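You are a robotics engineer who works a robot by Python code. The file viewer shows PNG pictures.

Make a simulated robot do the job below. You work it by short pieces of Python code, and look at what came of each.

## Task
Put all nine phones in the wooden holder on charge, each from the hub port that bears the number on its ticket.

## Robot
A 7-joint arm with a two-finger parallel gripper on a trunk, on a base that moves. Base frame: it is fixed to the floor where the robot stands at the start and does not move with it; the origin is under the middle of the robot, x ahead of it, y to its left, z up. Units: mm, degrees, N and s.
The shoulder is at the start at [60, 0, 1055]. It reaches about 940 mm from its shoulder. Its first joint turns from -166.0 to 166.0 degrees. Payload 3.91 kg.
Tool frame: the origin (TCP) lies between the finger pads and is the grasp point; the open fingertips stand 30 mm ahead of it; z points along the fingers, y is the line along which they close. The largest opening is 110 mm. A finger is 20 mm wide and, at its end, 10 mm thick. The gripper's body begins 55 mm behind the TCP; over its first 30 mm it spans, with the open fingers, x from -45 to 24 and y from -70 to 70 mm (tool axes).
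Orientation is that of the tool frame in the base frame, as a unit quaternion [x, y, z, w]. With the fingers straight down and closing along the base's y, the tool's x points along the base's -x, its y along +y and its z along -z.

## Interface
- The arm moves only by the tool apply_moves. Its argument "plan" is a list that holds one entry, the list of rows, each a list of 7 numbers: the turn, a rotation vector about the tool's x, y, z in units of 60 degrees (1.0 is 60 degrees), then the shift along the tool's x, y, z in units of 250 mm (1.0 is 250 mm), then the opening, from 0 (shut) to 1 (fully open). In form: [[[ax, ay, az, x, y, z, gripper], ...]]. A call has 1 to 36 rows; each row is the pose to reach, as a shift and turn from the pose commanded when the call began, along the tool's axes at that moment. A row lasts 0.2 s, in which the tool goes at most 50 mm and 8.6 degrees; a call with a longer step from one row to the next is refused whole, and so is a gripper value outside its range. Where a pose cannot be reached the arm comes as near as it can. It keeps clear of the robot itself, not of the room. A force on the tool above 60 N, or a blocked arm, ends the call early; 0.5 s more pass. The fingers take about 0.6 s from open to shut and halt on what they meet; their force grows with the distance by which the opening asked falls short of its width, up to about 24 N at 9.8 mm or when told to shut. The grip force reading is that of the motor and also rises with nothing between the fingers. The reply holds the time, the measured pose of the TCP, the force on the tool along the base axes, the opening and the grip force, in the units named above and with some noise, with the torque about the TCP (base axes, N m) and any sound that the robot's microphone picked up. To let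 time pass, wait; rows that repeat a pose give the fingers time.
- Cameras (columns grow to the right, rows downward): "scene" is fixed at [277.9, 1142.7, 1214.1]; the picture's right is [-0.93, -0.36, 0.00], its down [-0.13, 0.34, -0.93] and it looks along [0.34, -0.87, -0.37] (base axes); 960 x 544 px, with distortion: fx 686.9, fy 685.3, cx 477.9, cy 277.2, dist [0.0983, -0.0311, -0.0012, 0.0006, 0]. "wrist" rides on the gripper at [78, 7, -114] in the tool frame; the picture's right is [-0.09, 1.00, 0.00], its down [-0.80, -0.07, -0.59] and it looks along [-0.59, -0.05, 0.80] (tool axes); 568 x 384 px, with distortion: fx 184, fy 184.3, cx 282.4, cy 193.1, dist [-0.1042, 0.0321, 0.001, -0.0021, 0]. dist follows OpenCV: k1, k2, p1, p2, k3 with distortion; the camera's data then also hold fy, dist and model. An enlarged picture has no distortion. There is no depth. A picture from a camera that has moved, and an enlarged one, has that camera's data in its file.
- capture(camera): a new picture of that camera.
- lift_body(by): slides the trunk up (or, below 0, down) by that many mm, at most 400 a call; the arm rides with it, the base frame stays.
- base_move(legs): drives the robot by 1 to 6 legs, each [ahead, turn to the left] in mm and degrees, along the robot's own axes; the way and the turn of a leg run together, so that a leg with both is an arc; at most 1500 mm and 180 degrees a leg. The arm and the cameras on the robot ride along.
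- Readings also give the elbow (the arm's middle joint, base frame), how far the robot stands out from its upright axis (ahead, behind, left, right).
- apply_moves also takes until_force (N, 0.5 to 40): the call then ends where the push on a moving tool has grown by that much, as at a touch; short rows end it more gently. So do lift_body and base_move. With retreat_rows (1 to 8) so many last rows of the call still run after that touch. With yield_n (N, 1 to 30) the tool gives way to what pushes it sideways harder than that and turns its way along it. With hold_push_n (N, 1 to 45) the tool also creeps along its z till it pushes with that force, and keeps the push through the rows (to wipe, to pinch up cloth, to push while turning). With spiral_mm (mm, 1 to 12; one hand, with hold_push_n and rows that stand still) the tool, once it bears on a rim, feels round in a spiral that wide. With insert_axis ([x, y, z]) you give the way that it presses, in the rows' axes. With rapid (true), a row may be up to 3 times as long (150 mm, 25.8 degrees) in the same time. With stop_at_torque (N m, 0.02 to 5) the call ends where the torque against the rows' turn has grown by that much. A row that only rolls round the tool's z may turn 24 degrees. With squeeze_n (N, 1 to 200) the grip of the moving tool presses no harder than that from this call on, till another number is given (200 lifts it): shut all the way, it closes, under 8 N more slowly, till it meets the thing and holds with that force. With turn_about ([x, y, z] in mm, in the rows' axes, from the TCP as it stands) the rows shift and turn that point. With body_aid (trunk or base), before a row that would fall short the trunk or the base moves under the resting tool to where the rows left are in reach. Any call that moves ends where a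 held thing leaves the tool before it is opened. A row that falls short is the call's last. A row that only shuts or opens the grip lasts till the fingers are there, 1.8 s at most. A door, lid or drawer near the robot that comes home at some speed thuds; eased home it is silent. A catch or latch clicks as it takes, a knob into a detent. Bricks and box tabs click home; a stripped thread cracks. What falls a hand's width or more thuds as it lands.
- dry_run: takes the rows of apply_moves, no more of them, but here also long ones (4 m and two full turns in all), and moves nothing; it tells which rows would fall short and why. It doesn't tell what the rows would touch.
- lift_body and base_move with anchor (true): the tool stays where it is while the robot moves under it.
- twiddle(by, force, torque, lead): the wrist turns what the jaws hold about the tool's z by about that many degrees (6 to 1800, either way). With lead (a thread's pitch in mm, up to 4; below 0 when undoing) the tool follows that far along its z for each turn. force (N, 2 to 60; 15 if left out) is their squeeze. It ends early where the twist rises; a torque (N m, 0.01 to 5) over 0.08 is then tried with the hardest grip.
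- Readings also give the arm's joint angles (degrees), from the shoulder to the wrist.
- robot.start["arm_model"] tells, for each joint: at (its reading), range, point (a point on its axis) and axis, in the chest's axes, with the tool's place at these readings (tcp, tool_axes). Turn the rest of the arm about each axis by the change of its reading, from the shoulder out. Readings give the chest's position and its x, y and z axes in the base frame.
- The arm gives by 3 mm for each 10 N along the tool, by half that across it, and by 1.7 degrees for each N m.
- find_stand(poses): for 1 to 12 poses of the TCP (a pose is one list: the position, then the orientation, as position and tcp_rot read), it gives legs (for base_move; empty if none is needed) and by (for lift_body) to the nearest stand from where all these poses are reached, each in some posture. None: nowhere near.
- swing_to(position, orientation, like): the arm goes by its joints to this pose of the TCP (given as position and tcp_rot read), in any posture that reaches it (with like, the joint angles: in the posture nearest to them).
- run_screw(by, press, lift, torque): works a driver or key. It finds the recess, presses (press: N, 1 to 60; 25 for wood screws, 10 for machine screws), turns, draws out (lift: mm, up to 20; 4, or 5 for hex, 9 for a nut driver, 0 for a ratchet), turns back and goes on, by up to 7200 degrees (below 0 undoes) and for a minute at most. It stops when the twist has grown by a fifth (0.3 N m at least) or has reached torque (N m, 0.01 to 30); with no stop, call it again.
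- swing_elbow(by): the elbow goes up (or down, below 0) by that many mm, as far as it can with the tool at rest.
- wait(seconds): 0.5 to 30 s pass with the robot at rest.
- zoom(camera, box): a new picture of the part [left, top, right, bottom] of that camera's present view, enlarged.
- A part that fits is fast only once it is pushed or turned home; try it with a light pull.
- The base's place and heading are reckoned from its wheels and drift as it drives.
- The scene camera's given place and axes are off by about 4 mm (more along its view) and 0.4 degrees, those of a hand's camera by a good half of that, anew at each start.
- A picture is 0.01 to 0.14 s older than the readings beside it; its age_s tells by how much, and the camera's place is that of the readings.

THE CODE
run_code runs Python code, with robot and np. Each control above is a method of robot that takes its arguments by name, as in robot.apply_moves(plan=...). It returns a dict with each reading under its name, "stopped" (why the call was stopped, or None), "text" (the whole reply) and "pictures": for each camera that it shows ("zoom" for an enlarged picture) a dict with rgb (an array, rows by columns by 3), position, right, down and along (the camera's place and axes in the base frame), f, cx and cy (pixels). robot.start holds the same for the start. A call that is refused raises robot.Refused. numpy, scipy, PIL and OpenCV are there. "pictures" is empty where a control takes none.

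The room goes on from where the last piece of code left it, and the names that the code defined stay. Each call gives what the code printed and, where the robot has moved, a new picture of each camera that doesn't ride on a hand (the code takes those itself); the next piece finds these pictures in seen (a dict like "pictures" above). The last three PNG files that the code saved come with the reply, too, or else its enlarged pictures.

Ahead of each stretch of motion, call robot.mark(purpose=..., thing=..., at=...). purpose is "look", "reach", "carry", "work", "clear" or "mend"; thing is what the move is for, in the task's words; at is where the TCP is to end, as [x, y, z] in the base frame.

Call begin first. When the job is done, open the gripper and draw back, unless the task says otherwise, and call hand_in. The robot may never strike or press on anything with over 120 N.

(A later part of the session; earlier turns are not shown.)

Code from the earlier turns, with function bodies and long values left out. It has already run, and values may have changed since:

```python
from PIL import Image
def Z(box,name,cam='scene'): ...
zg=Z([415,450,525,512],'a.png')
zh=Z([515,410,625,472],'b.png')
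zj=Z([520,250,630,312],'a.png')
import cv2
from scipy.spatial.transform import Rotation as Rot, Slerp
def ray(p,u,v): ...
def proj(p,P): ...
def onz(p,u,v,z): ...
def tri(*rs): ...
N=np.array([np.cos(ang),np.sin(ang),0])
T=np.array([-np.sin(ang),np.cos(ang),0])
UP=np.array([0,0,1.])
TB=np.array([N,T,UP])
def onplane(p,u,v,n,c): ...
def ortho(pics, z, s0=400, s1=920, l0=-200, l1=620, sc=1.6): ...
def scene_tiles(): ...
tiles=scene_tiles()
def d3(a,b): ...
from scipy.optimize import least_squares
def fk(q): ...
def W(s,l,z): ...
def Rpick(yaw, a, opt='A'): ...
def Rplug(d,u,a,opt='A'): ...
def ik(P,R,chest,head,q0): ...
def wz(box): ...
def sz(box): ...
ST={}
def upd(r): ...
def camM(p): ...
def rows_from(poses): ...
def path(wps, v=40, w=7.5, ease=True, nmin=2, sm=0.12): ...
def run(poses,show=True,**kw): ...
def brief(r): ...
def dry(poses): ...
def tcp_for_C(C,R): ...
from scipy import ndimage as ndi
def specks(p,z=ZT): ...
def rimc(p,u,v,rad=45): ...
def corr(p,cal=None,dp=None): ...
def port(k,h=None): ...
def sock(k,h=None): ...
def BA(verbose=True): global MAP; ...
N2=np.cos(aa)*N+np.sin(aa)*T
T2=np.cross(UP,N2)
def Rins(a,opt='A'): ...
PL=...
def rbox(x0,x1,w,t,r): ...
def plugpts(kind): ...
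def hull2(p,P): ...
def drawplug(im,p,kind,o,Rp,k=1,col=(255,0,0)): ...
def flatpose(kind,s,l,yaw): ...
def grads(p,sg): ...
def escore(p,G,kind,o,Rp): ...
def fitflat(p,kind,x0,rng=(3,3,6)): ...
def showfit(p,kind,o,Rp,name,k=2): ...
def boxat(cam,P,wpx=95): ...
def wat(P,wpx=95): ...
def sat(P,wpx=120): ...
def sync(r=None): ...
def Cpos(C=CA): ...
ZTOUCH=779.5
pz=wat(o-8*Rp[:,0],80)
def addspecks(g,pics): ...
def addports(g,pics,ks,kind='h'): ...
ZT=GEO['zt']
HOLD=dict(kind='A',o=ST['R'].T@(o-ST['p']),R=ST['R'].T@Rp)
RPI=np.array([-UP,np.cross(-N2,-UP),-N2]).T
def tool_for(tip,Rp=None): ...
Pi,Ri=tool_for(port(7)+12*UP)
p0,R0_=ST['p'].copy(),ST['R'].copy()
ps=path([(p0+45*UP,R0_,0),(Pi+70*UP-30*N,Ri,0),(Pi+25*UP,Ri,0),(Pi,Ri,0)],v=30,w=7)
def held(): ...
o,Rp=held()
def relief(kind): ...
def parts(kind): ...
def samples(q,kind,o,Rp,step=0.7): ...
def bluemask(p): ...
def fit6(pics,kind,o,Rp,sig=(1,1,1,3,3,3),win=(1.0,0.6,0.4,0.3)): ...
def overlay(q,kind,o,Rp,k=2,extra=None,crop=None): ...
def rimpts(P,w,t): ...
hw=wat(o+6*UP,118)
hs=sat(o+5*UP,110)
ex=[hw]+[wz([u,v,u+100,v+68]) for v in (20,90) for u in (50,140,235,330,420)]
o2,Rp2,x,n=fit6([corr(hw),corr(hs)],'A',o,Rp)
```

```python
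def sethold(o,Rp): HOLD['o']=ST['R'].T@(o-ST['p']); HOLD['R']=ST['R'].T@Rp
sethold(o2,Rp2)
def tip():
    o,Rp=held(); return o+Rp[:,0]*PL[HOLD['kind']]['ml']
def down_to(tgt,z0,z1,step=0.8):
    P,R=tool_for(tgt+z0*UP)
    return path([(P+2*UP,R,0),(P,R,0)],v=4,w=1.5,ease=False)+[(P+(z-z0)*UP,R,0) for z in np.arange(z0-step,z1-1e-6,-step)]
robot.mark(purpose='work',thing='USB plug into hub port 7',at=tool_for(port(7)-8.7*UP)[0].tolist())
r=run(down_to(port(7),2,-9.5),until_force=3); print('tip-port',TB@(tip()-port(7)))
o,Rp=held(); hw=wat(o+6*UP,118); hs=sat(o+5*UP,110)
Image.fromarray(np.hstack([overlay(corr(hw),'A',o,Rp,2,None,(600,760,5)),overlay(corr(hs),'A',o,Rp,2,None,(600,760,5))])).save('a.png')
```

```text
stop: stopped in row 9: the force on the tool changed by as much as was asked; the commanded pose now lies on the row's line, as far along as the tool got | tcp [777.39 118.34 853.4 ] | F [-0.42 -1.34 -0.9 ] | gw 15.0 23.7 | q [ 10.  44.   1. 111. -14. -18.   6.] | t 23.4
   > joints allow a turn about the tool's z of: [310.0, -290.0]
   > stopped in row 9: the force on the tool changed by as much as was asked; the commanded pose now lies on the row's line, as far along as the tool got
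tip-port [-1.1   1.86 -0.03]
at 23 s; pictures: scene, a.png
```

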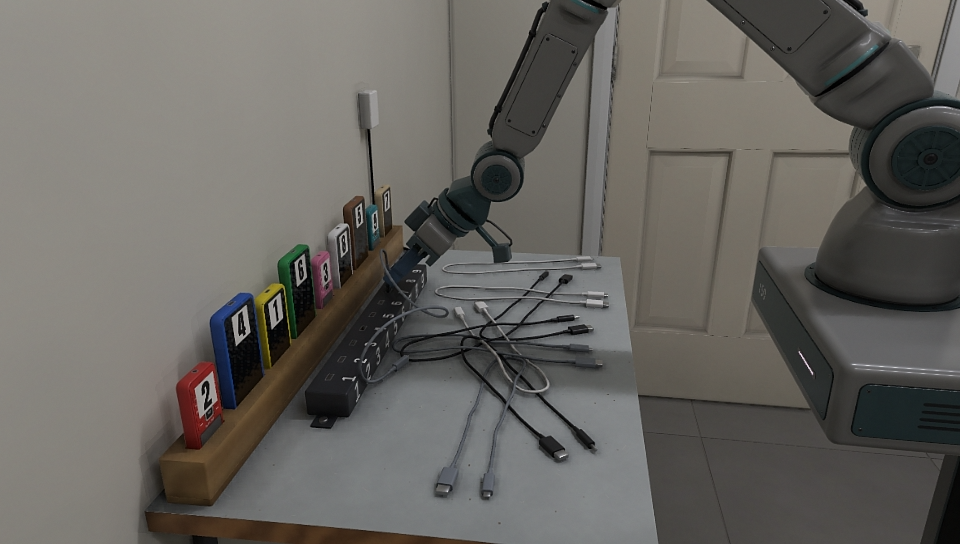

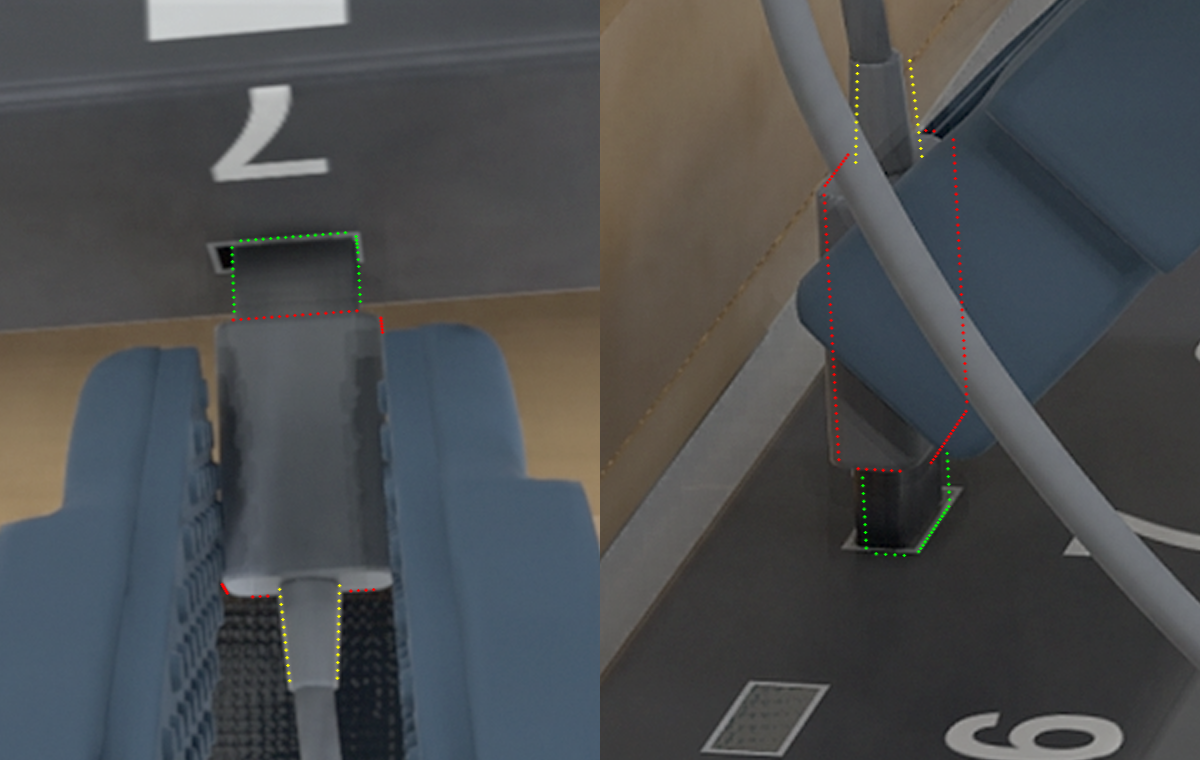

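```python
RIM={'A':(13.7,6.1),'W':(10.2,4.3),'G':(8.8,4.0),'B':(4.5,4.5)}  # centre line of the bright rim
def rimsamp(kind,dims=None):
    w,t=dims or RIM[kind]; out=[]
    if kind=='B':
        for a in np.linspace(0,2*np.pi,24,endpoint=False): out.append((w/2*(np.cos(a)*T2+np.sin(a)*N2),-np.sin(a)*T2+np.cos(a)*N2))
        return out
    for sg in (1,-1):
        for x in np.linspace(-.42,.42,12): out.append((x*w*T2+sg*t/2*N2,T2))
        for x in np.linspace(-.32,.32,8): out.append((sg*w/2*T2+x*t*N2,N2))
    return out
def fitrim(pics,kind,P0,plug=None,free=False,win=(1.2,0.7,0.45)):
    x=np.zeros(5); base=np.array(RIM[kind])
    pre=[(q,cv2.GaussianBlur(q['rgb'].astype(np.float32),(0,0),0.7).min(2),bluemask(q) if kind=='A' else None,[hull2(q,P@plug[1].T+plug[0]) for P in parts(kind)] if plug else []) for q in pics]
    for wmm in win:
        ob=[]
        for q,im,bm,hl in pre:
            sc=q['f']/((P0-q['position'])@q['along']); h,w=im.shape
            for j,(X,tg) in enumerate(rimsamp(kind,tuple(base+x[3:]))):
                u=proj(q,P0+x[:3]+X); t2=proj(q,P0+x[:3]+X+tg*.1)-u; t2/=np.linalg.norm(t2); nr=np.array([t2[1],-t2[0]])
                if not(5<u[0]<w-5 and 5<u[1]<h-5) or (bm is not None and bm[int(u[1]),int(u[0])]): continue
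                if any(cv2.pointPolygonTest(h_,(float(u[0]),float(u[1])),True)>-1.5 for h_ in hl): continue
                fs=abs((proj(q,P0+x[:3]+X+np.cross(UP,tg))-u)@nr); hw_=max(1.3,0.65*fs)
                ts=np.arange(-wmm*sc,wmm*sc+.01,0.2); g=lambda dt:ndi.map_coordinates(im,(u+(ts+dt)[:,None]*nr).T[::-1],order=1)
                c=(g(0)+g(-.2*hw_)+g(.2*hw_))/3; rg=c-(g(hw_)+g(-hw_))/2; rg2=c-np.maximum(g(hw_),g(-hw_))
                i=int((rg*np.exp(-0.5*(ts/(wmm*sc))**2)).argmax())
                if rg[i]<7 or i in(0,len(ts)-1): continue
                ob.append((q,j,nr,u+ts[i]*nr,sc))
        def f(x):
            S=rimsamp(kind,tuple(base+x[3:]))
            return np.r_[[((proj(q,P0+x[:3]+S[j][0])-u)@nr)/sc/0.12 for q,j,nr,u,sc in ob],x[:3]/1.5,x[3:]/(0.5 if free else 0.01)]
        x=least_squares(f,x,loss='cauchy').x
    return P0+x[:3],base+x[3:],[sum(b[0] is q for b in ob) for q in pics]
def measure(tgt,name='a.png',free=False,sig=(1,1,1,2,2,2),scene=True):
    kind=HOLD['kind']; o,Rp=held(); mid=(o+12*UP+tgt)/2
    hw=corr(wat(mid,112)); hs=corr(sat(mid,105)); pics=[hw,hs] if scene else [hw]
    o2,Rp2,x,n=fit6(pics,kind,o,Rp,sig); P,dm,n2=fitrim(pics,kind,tgt,(o2,Rp2),free)
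    ex=np.array([P+X for X,_ in rimsamp(kind,tuple(dm))])[::2]
    Image.fromarray(np.hstack([overlay(q,kind,o2,Rp2,2,ex,(600,760,2)) for q in (hw,hs)])).save(name)
    e=o2+Rp2[:,0]*PL[kind]['ml']-P; ang=np.degrees(Rot.from_matrix(Rp2@RPI.T).as_rotvec())
    print('fit',x,n,'| rim shift',TB@(P-tgt),dm,n2); print('tip-socket',TB@e,'ang',TB@ang)
    ST['meas']=(hw,hs,o2,Rp2,P); return o2,Rp2,P
o2,Rp2,P=measure(port(7))
```

```text
fit [-0.05  0.01 -0.69 -0.44 -0.1   0.29] [98, 114] | rim shift [-0.42  0.76  0.28] [13.7  6.1] [9, 15]
tip-socket [-0.01  1.04 -0.26] ang [-0.21 -0.13  0.69]
at 23 s; pictures: a.png
```

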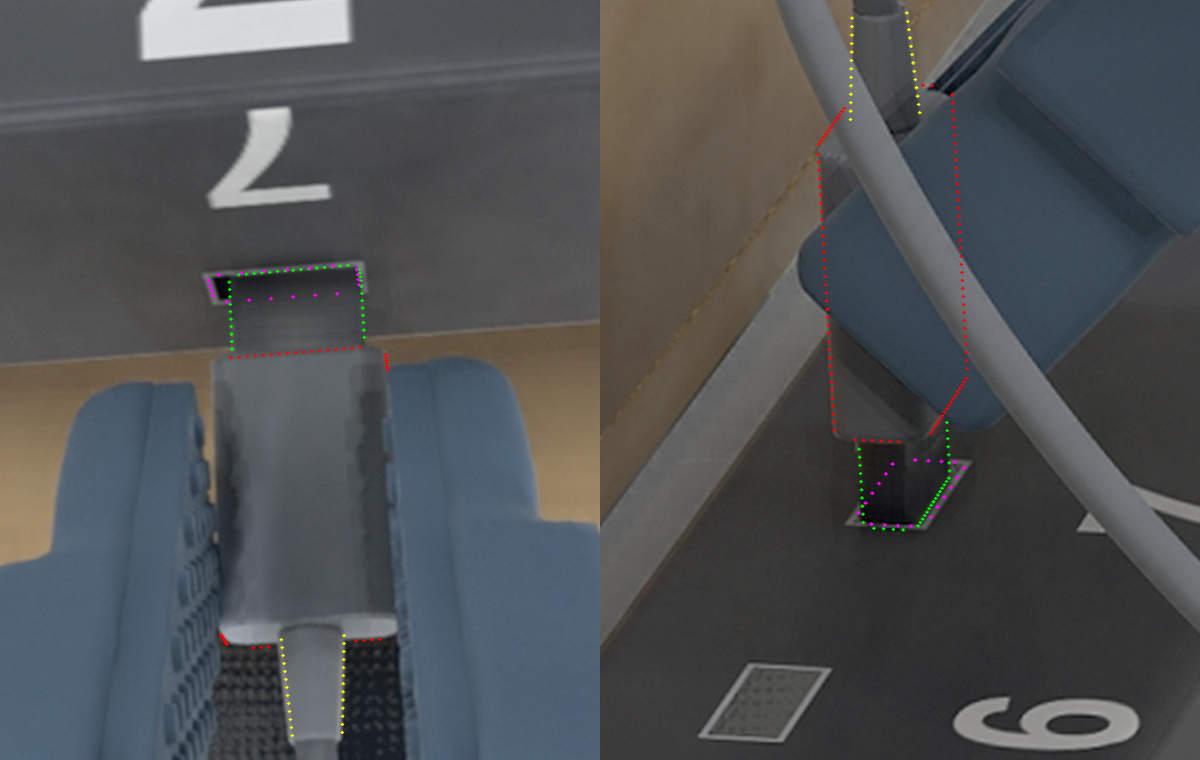

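```python
sethold(o2,Rp2)
p0,R0_=ST['p'].copy(),ST['R'].copy(); dv=-1.0*T
ps=[(p0+dv+0.3*UP,R0_,0)]+[(p0+dv-z*UP,R0_,0) for z in np.arange(0.5,11,0.8)]
r=run(ps,until_force=5); print('moved',TB@(ST['p']-p0))
o2,Rp2,P=measure(port(7))
```

```text
stop: stopped in row 9: the force on the tool changed by as much as was asked; the commanded pose now lies on the row's line, as far along as the tool got | tcp [778.65 116.76 850.54] | F [-0.03  2.06  0.6 ] | gw 15.0 24.3 | q [ 10.  44.   1. 111. -14. -19.   6.] | t 25.6
   > joints allow a turn about the tool's z of: [310.0, -290.0]
   > stopped in row 9: the force on the tool changed by as much as was asked; the commanded pose now lies on the row's line, as far along as the tool got
moved [ 1.25 -1.59 -2.85]
fit [-0.01 -0.26  0.52 -0.11 -1.25 -1.06] [95, 83] | rim shift [-1.08  0.73  1.24] [13.7  6.1] [15, 6]
tip-socket [ 1.41 -0.01 -3.94] ang [1.07 0.82 0.63]
at 26 s; pictures: scene, a.png
```

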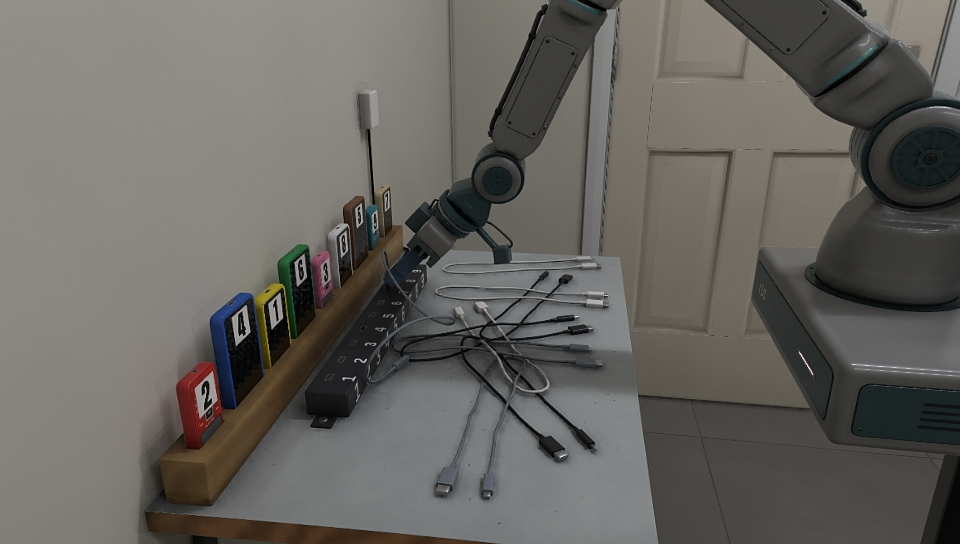

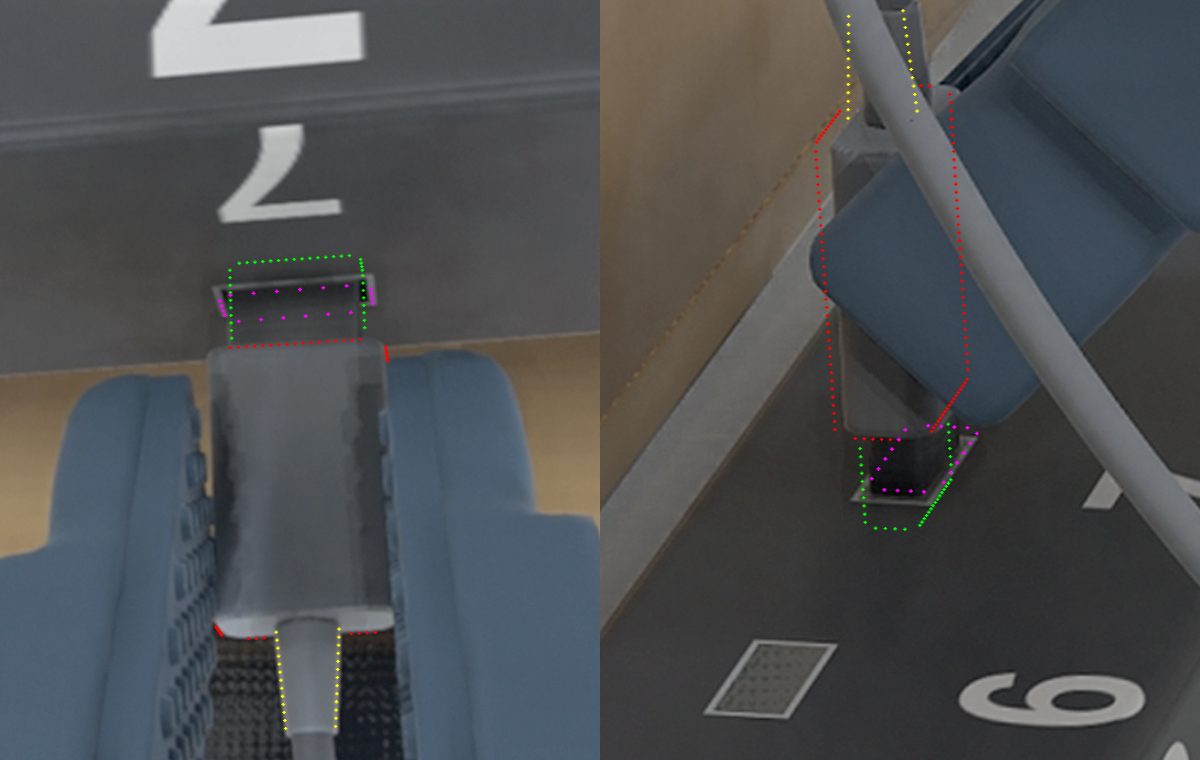

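```python
p0,R0_=ST['p'].copy(),ST['R'].copy(); dv=0.35*T
ps=[(p0+dv-z*UP,R0_,0) for z in np.arange(0.8,12,0.8)]
r=run(ps,until_force=18); print('moved',TB@(ST['p']-p0),r['wrist_torque'])
def look(P,name='a.png',ww=112,ws=105):
    hw=wat(P,ww); hs=sat(P,ws); out=[]
    for q in (hw,hs):
        im=np.clip(255*(q['rgb']/255.)**0.7,0,255).astype(np.uint8); im=cv2.resize(im,None,fx=2,fy=2,interpolation=cv2.INTER_CUBIC); u=proj(corr(q),P)*2
        x0=int(np.clip(u[0]-300,0,im.shape[1]-600)); y0=int(np.clip(u[1]-380,0,im.shape[0]-760)); out.append(im[y0:y0+760,x0:x0+600])
    Image.fromarray(np.hstack(out)).save(name)
look(port(7)+12*UP)
```

```text
stop: None | tcp [778.2  116.7  843.92] | F [-1.99 -0.15 10.9 ] | gw 15.0 23.5 | q [ 10.  45.   0. 111. -14. -20.   6.] | t 32.3
   > joints allow a turn about the tool's z of: [310.0, -290.0]
   > heard: snap
moved [-0.44 -0.06 -6.62] [0.05, -0.21, -0.01]
at 32 s; pictures: scene, a.png
```

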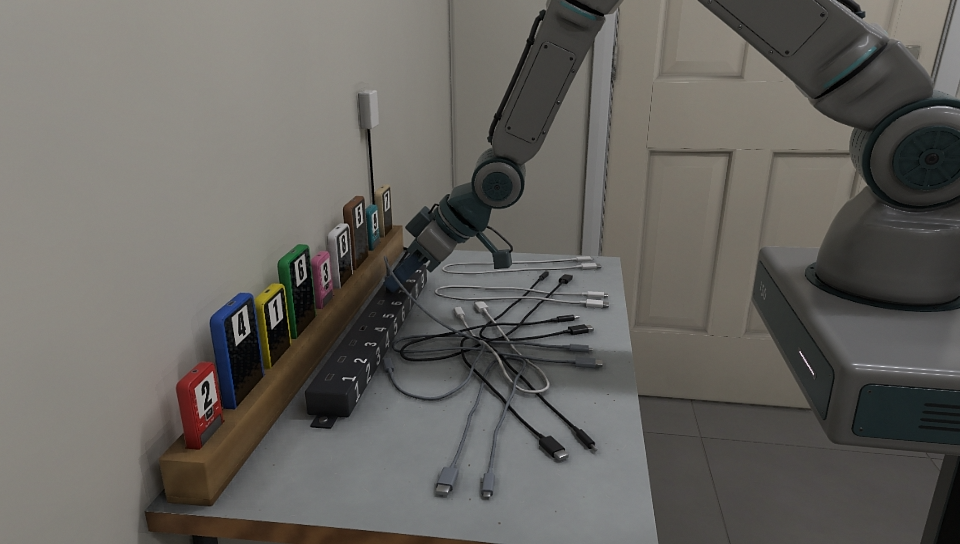

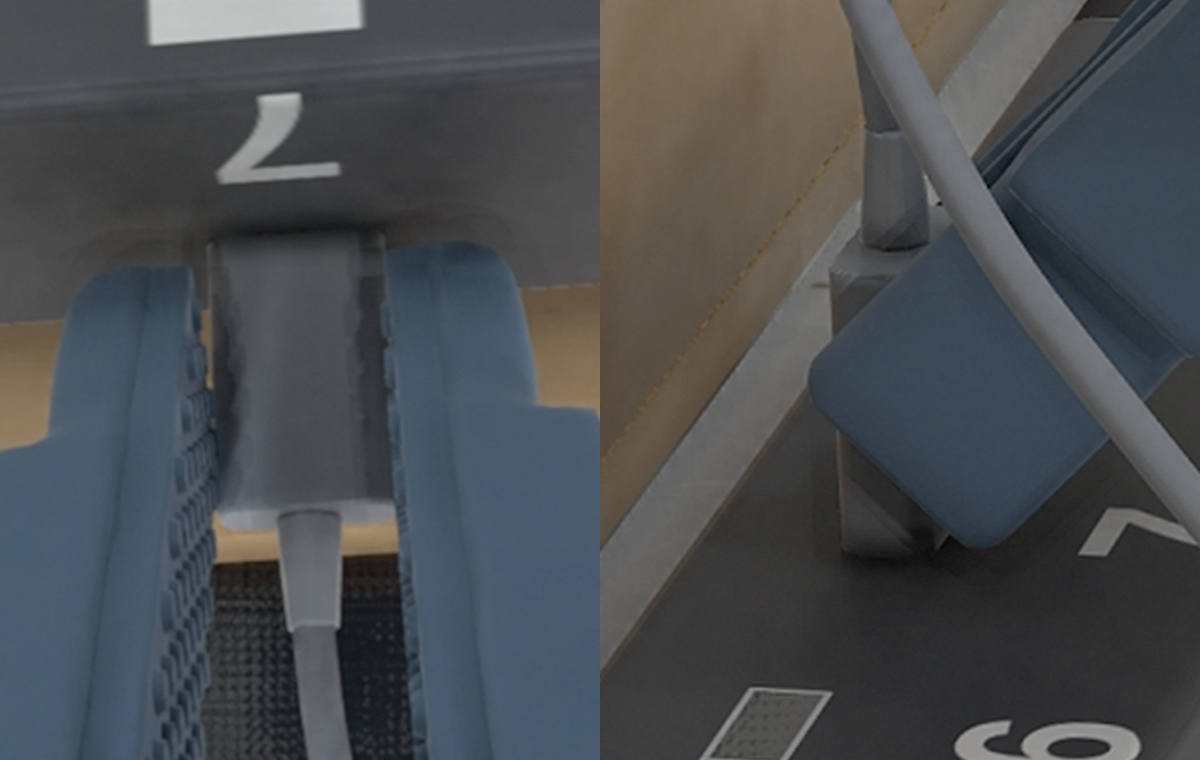

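```python
p0,R0_=ST['p'].copy(),ST['R'].copy()
r=run([(p0+z*UP,R0_,0) for z in (2.0,3.6,4.4,4.4,4.4)]); print('moved',TB@(ST['p']-p0))
look(port(7)+12*UP)
Image.fromarray(sz([330,240,560,420])['rgb']).save('b.png')
```

```text
stop: None | tcp [778.15 117.88 844.79] | F [ 0.14 -1.16  2.4 ] | gw 15.0 23.9 | q [ 10.  45.   0. 110. -14. -19.   6.] | t 33.4
   > mean force: [-0.02, -0.46, 2.95]
   > joints allow a turn about the tool's z of: [310.0, -290.0]
moved [-0.06  1.18  0.87]
at 33 s; pictures: scene, a.png, b.png
```

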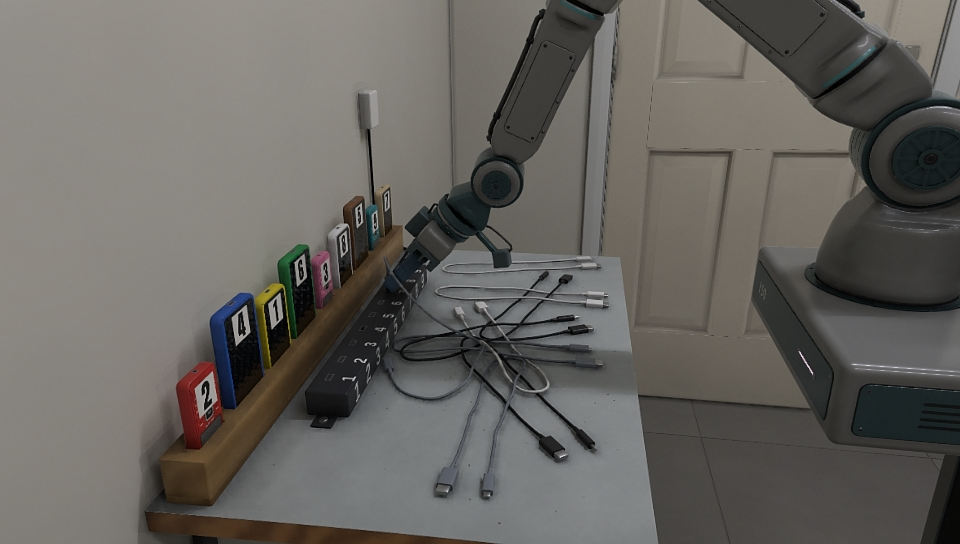

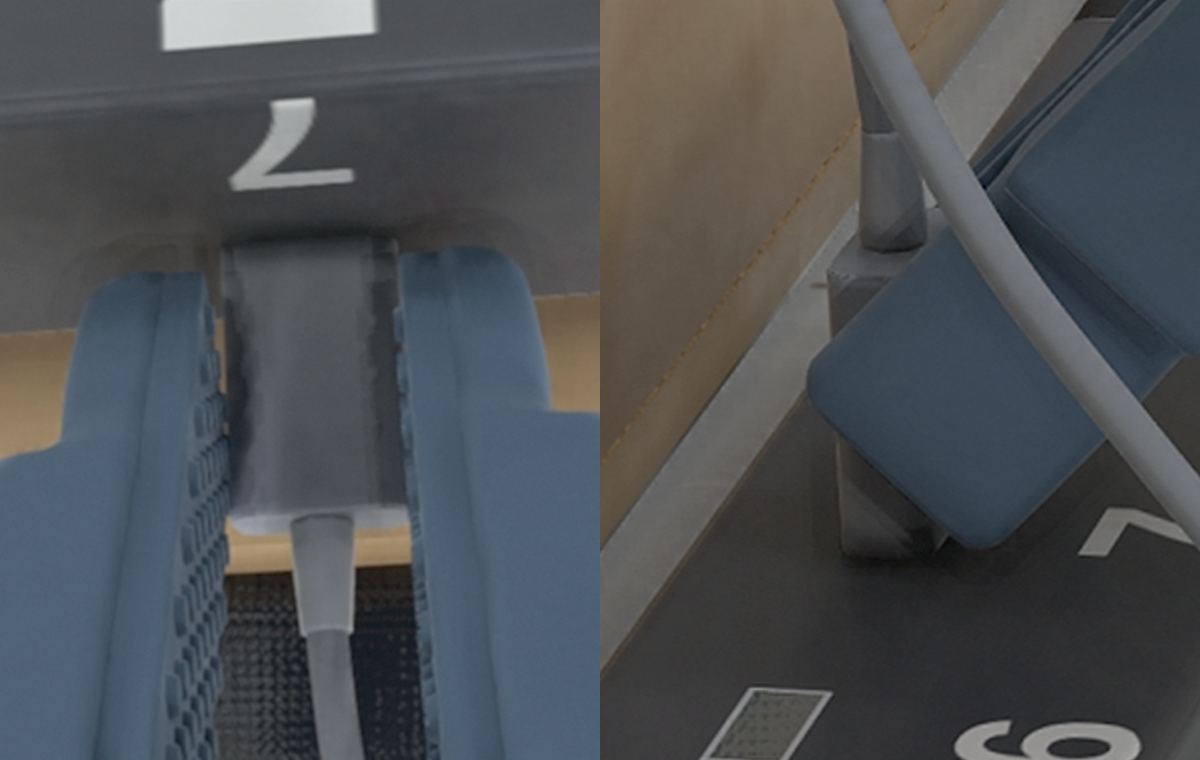

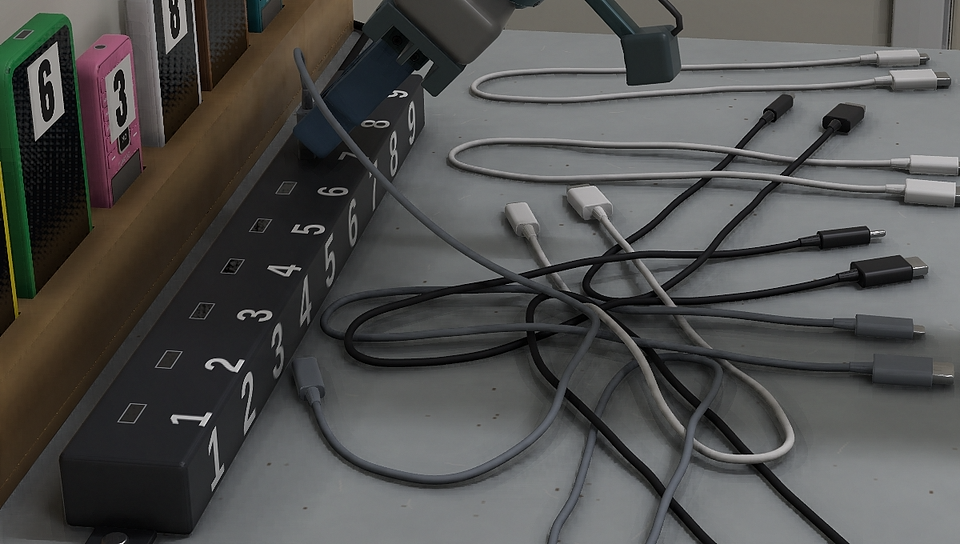

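```python
p0,R0_=ST['p'].copy(),ST['R'].copy()
r=run([(p0+z*UP,R0_,0) for z in (2.0,3.0,3.0,3.0)]); print('moved',TB@(ST['p']-p0))
look(port(7)+12*UP)
q=sat(W(755,305,ZT+4),110); Image.fromarray(q['rgb']).save('b.png')
Image.fromarray(robot.capture(camera='wrist')['pictures']['wrist']['rgb']).resize((1136,768),Image.LANCZOS).save('c.png')
```

```text
stop: None | tcp [778.56 117.71 845.29] | F [ 2.27 -0.84 -7.4 ] | gw 15.0 24.1 | q [ 10.  45.   1. 110. -14. -18.   6.] | t 34.3
   > mean force: [1.82, -0.12, -6.17]
   > joints allow a turn about the tool's z of: [310.0, -290.0]
moved [ 0.41 -0.17  0.5 ]
at 34 s; pictures: scene, a.png, b.png, c.png
```

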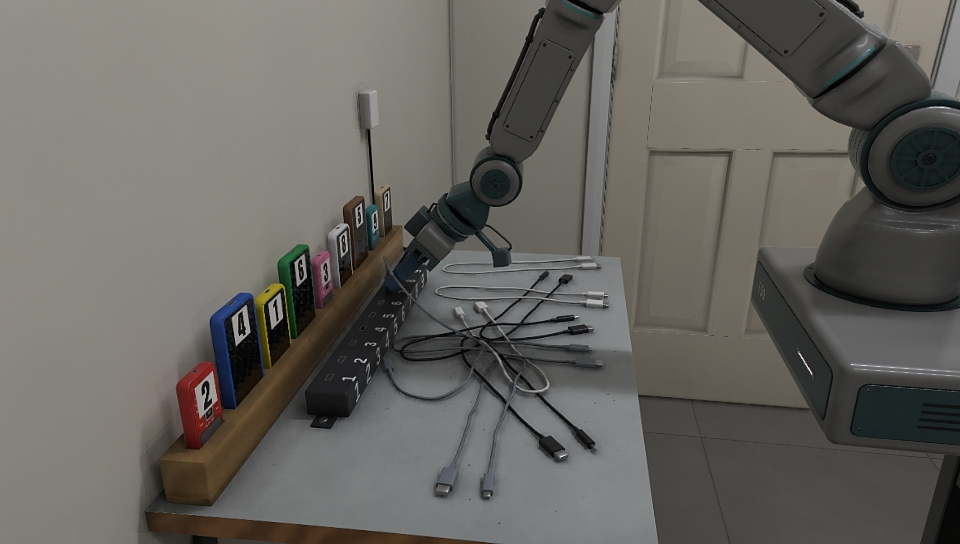

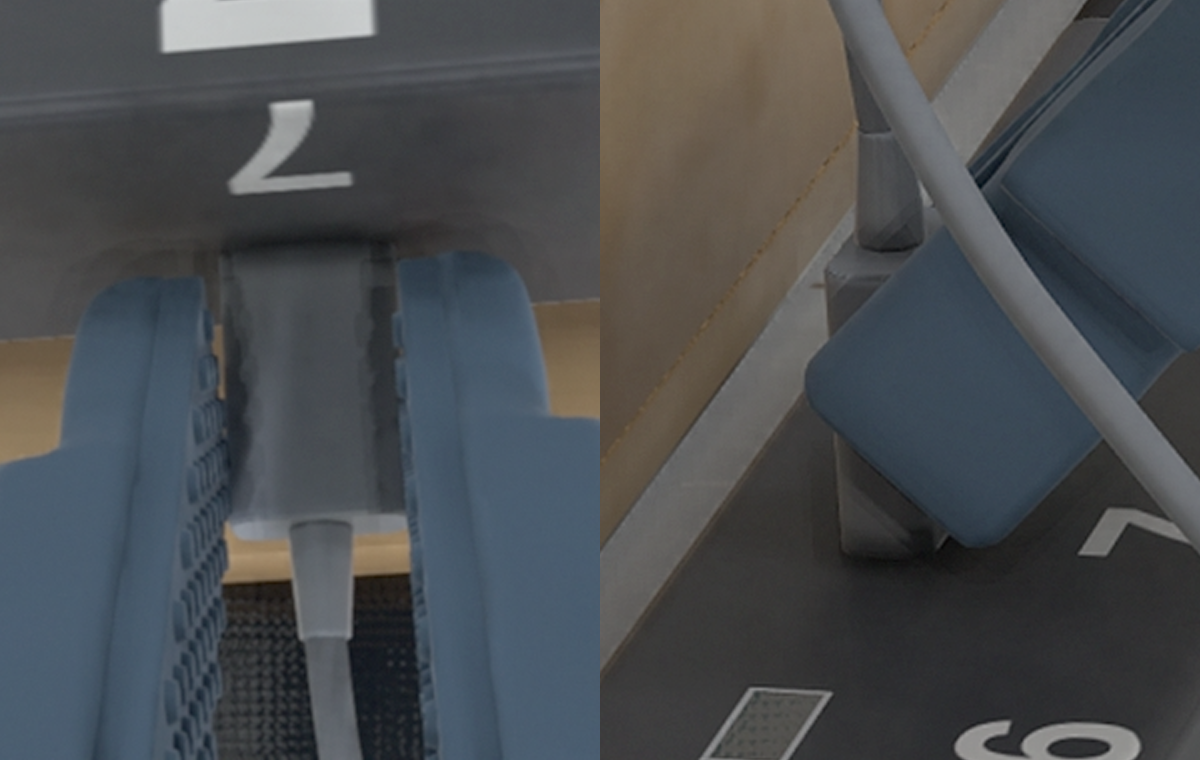

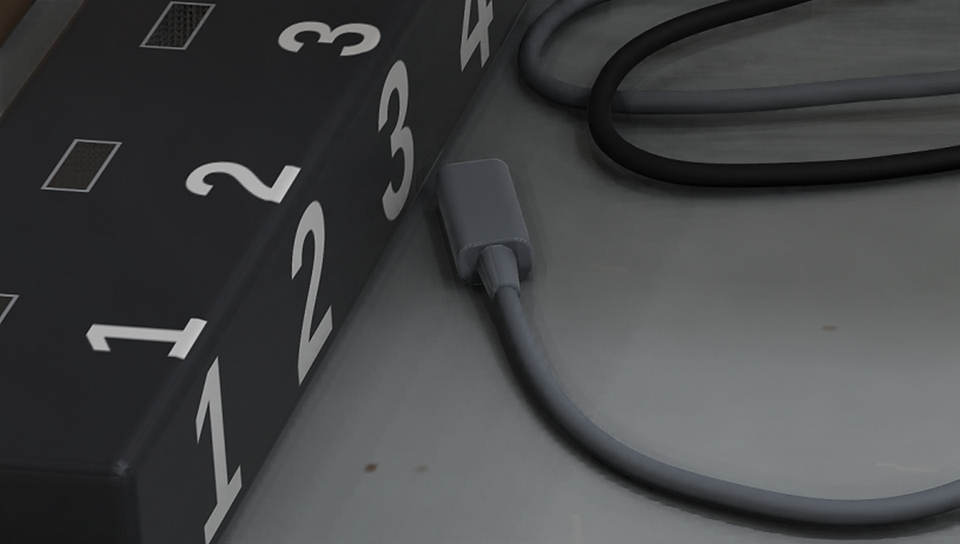

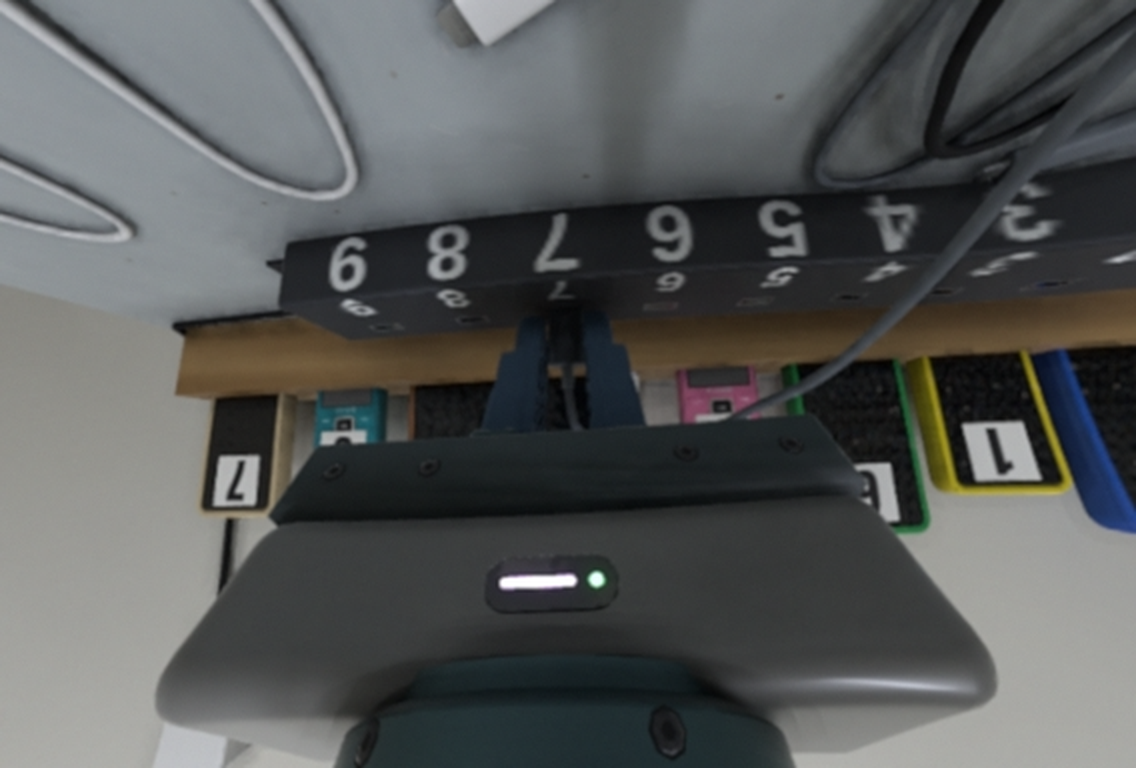

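```python
q=sat(W(755,305,ZT+4),110); qc=corr(q)
a_=TB@onz(qc,470,163,ZT+7); b_=TB@onz(qc,495,243,ZT+7); print(a_,b_)
x=fitflat(q,'G',(a_[0],a_[1],np.degrees(np.arctan2(a_[1]-b_[1],a_[0]-b_[0]))),(2,2,6)); print(x); showfit(q,'G',*flatpose('G',*x),'a.png',1)
print('hub front',TB@onz(qc,222,543,ZT),TB@onz(qc,430,175,ZT))
print('holder/wall',TB@onz(corr(dict(tiles[0],cam='scene')),118,473,ZT))
# check small plug models on the other plugs
x2=fitflat(zg,'G',(*(TB@onz(corr(zg),630,352,ZT+7))[:2],90),(2,2,6)); x3=fitflat(zh,'B',(*(TB@onz(corr(zh),668,282,ZT+8))[:2],125),(2,2,6)); x4=fitflat(zj,'W',(*(TB@onz(corr(zj),732,375,ZT+7))[:2],180),(2,3,6))
Image.fromarray(np.hstack([showfit(zg,'G',*flatpose('G',*x2),None,2)[280:900,1050:1500],showfit(zh,'B',*flatpose('B',*x3),None,2)[200:820,980:1500],showfit(zj,'W',*flatpose('W',*x4),None,2)[460:1080,1050:1600]])).save('b.png')
```

```text
[763.22 278.59 787.02] [753.34 301.53 787.02]
[762.98 278.62 -67.64]
hub front [772.33 373.81 780.02] [771.95 270.55 780.02]
holder/wall [859.56 558.87 780.02]
at 34 s; pictures: a.png, b.png
```

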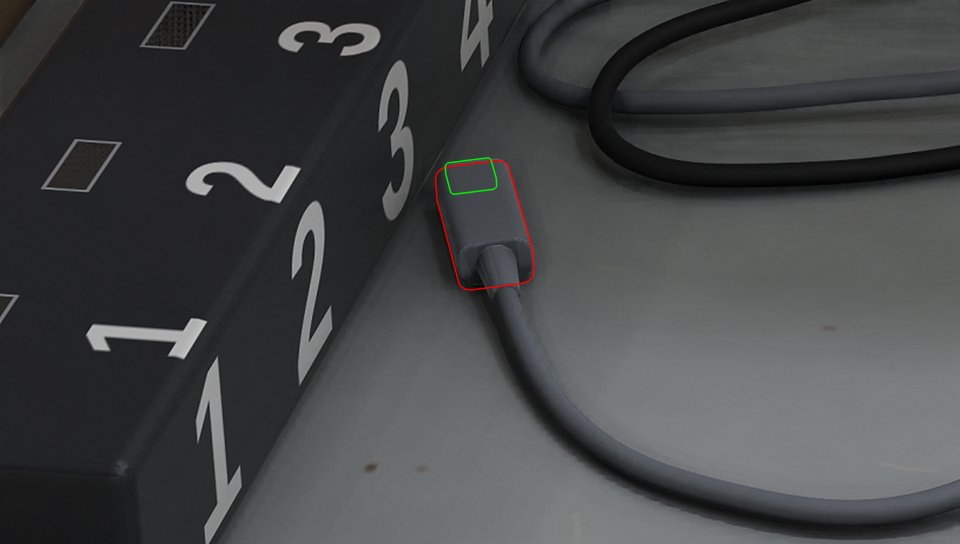

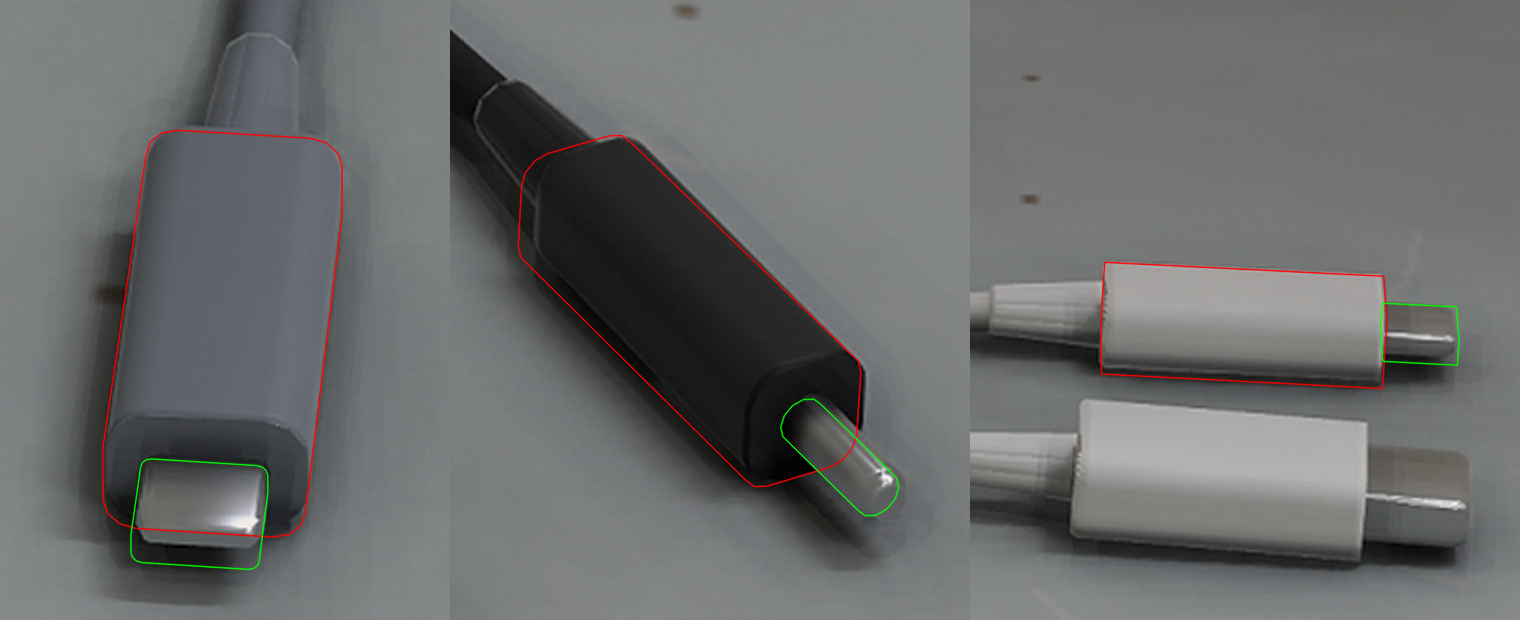

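```python
PL['G'].update(Th=6.4,ml=5.2,mt=1.9); PL['W'].update(Th=6.5)
def release(back=45,g=0.23,dz=-1.0):
    p0,R0_=ST['p'].copy(),ST['R'].copy()
    return [(p0+dz*UP,R0_,g)]*2,p0-back*R0_[:,2]+8*UP,R0_
o,Rp=flatpose('G',*x); Rg=Rpick(-80,42); Cg=o-33*Rp[:,0]; Cg[2]=ZTOUCH; Pg=tcp_for_C(Cg,Rg)
pre,pb,Rb=release()
robot.mark(purpose='clear',thing='USB plug in hub port 7',at=pb.tolist())
r=run(pre)
mid=W(725,240,965); Rm=Slerp([0,1],Rot.from_matrix([Rb,Rg]))(0.6).as_matrix()
ps=path([(pb,Rb,.23),(pb+65*UP-15*N,Rb,.2),(mid,Rm,.15),(Pg+85*UP-8*N,Rg,.12),(Pg+42*UP,Rg,.12)]); print(len(ps)); dry(ps)
robot.mark(purpose='reach',thing='small plug of the grey cable for phone 7',at=Pg.tolist())
r=run(ps); print('err',TB@(ST['p']-Pg))
pz=wat(o-15*Rp[:,0],95); x=fitflat(pz,'G',x,(2,2,3)); print(x); showfit(pz,'G',*flatpose('G',*x),'a.png');
```

```text
stop: None | tcp [778.59 117.37 846.28] | F [0.94 0.09 0.  ] | gw 25.0 0.1 | q [ 10.  45.   1. 111. -14. -19.   6.] | t 36.0
   > joints allow a turn about the tool's z of: [310.0, -290.0]
23
every row is in reach
stop: None | tcp [748.58 323.93 849.08] | F [-0.28  0.58 -0.7 ] | gw 13.2 0.1 | q [-24.  60.   4.  77. -52.  71. -43.] | t 41.0
   > joints allow a turn about the tool's z of: [280.0, -130.0]
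err [ 0.86 -0.57 42.08]
[763.23 276.25 -67.16]
at 41 s; pictures: scene, a.png
```

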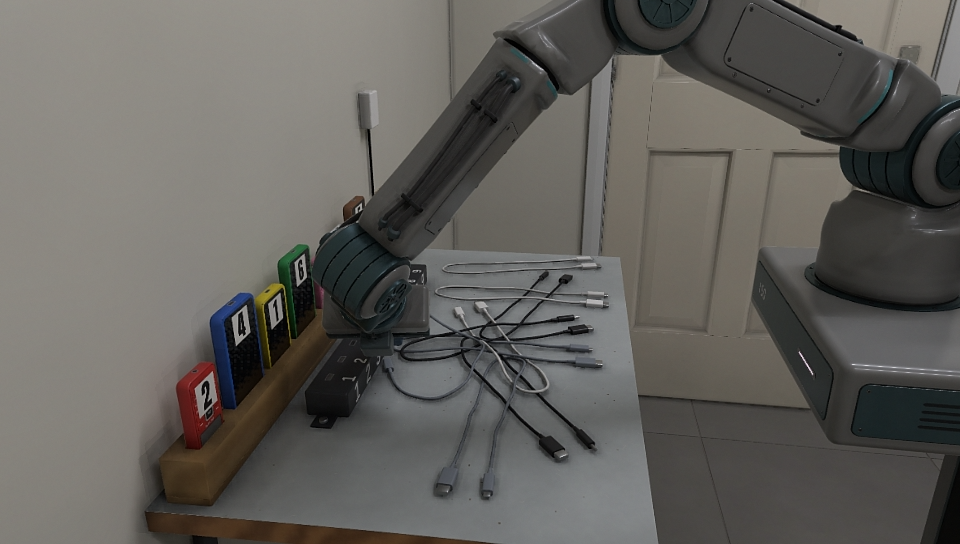

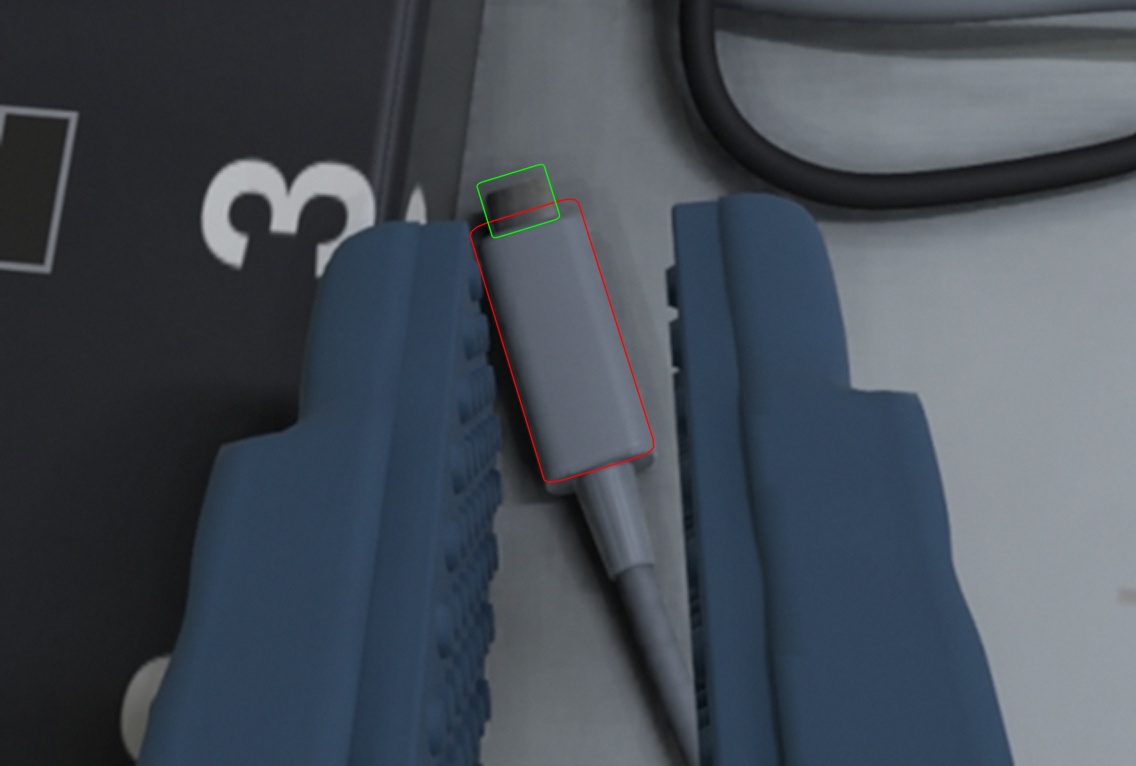

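```python
o,Rp=flatpose('G',762.8,277.4,-67.3); Cg=o-33*Rp[:,0]-0.3*N; Cg[2]=ZTOUCH+0.2; Pg=tcp_for_C(Cg,Rg)
r=run(path([(Pg+8*UP,Rg,.12)],v=6,ease=False)+[(Pg+z*UP,Rg,.12) for z in (5,3,1.5,0.5,0)],until_force=3); print('C',TB@Cpos())
if not r['stopped'] or Cpos()[2]<ZTOUCH+1.5:
    robot.mark(purpose='work',thing='slide the small grey plug clear of the hub',at=(Pg-22*N).tolist())
    p0=ST['p'].copy(); R0_=ST['R'].copy()
    r=run([(p0,R0_,0)]*3+[(p0-d*N+0.6*UP,R0_,0) for d in (4,11,18,22,22)],squeeze_n=10)
    pz=wat(Cpos()+12*Rp[:,0],95); Image.fromarray(pz['rgb']).resize((1136,766),Image.LANCZOS).save('a.png')
```

```text
stop: None | tcp [746.85 323.32 807.25] | F [-1.16 -0.55  0.1 ] | gw 13.2 0.1 | q [-24.  64.   3.  76. -53.  69. -41.] | t 43.6
   > joints allow a turn about the tool's z of: [270.0, -140.0]
C [749.59 307.99 779.73]
stop: None | tcp [724.09 322.89 808.89] | F [-0.92 -0.4  -0.3 ] | gw 3.7 9.8 | q [-26.  62.   3.  82. -53.  68. -38.] | t 45.9
   > joints allow a turn about the tool's z of: [280.0, -140.0]
at 46 s; pictures: scene, a.png
```

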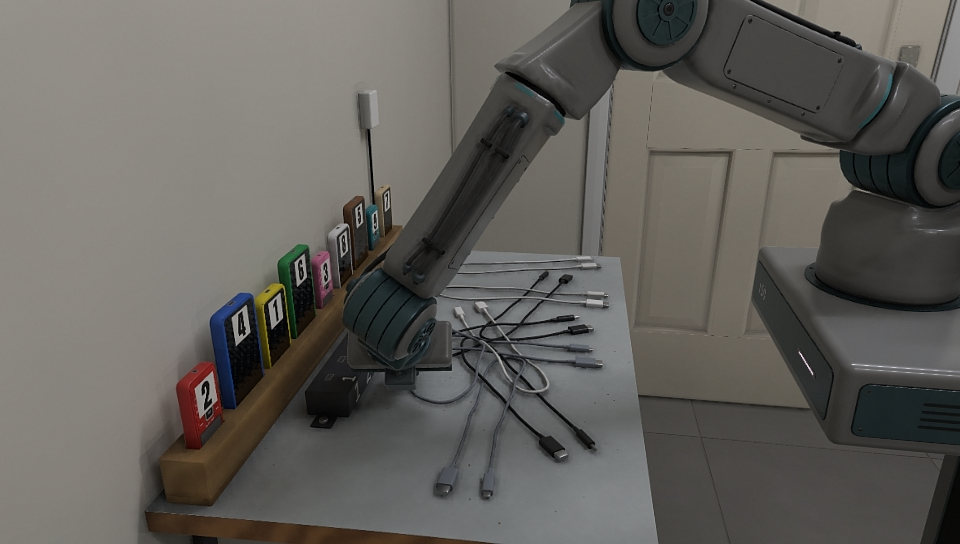

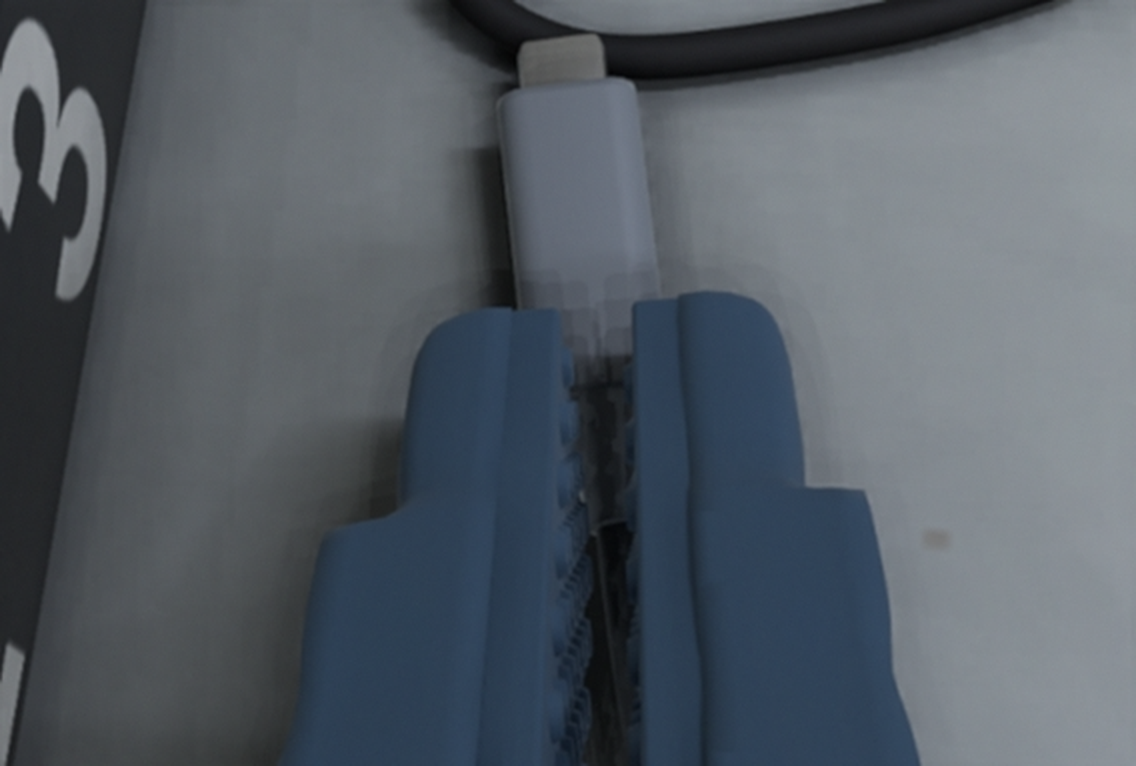

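```python
p0=ST['p'].copy(); R0_=ST['R'].copy(); d=np.cos(np.radians(-80))*N+np.sin(np.radians(-80))*T
robot.mark(purpose='reach',thing='small plug of the grey cable for phone 7',at=(p0+10*d).tolist())
r=run([(p0-6*d,R0_,0),(p0-6*d,R0_,.19),(p0-6*d,R0_,.19),(p0+2*d,R0_,.19),(p0+10*d,R0_,.19)],squeeze_n=200); print('C',TB@Cpos())
pz=wat(Cpos()+8*d,95); c=TB@(Cpos()+16.5*d); x=fitflat(pz,'G',(c[0],c[1],-78),(3,3,6)); print(x); showfit(pz,'G',*flatpose('G',*x),'a.png');
```

```text
stop: None | tcp [725.58 313.51 808.96] | F [0.26 1.99 3.4 ] | gw 20.6 0.0 | q [-25.  61.   2.  82. -54.  66. -38.] | t 47.4
   > joints allow a turn about the tool's z of: [280.0, -140.0]
C [728.35 298.09 781.49]
[735.73 276.51 -80.42]
at 47 s; pictures: scene, a.png
```

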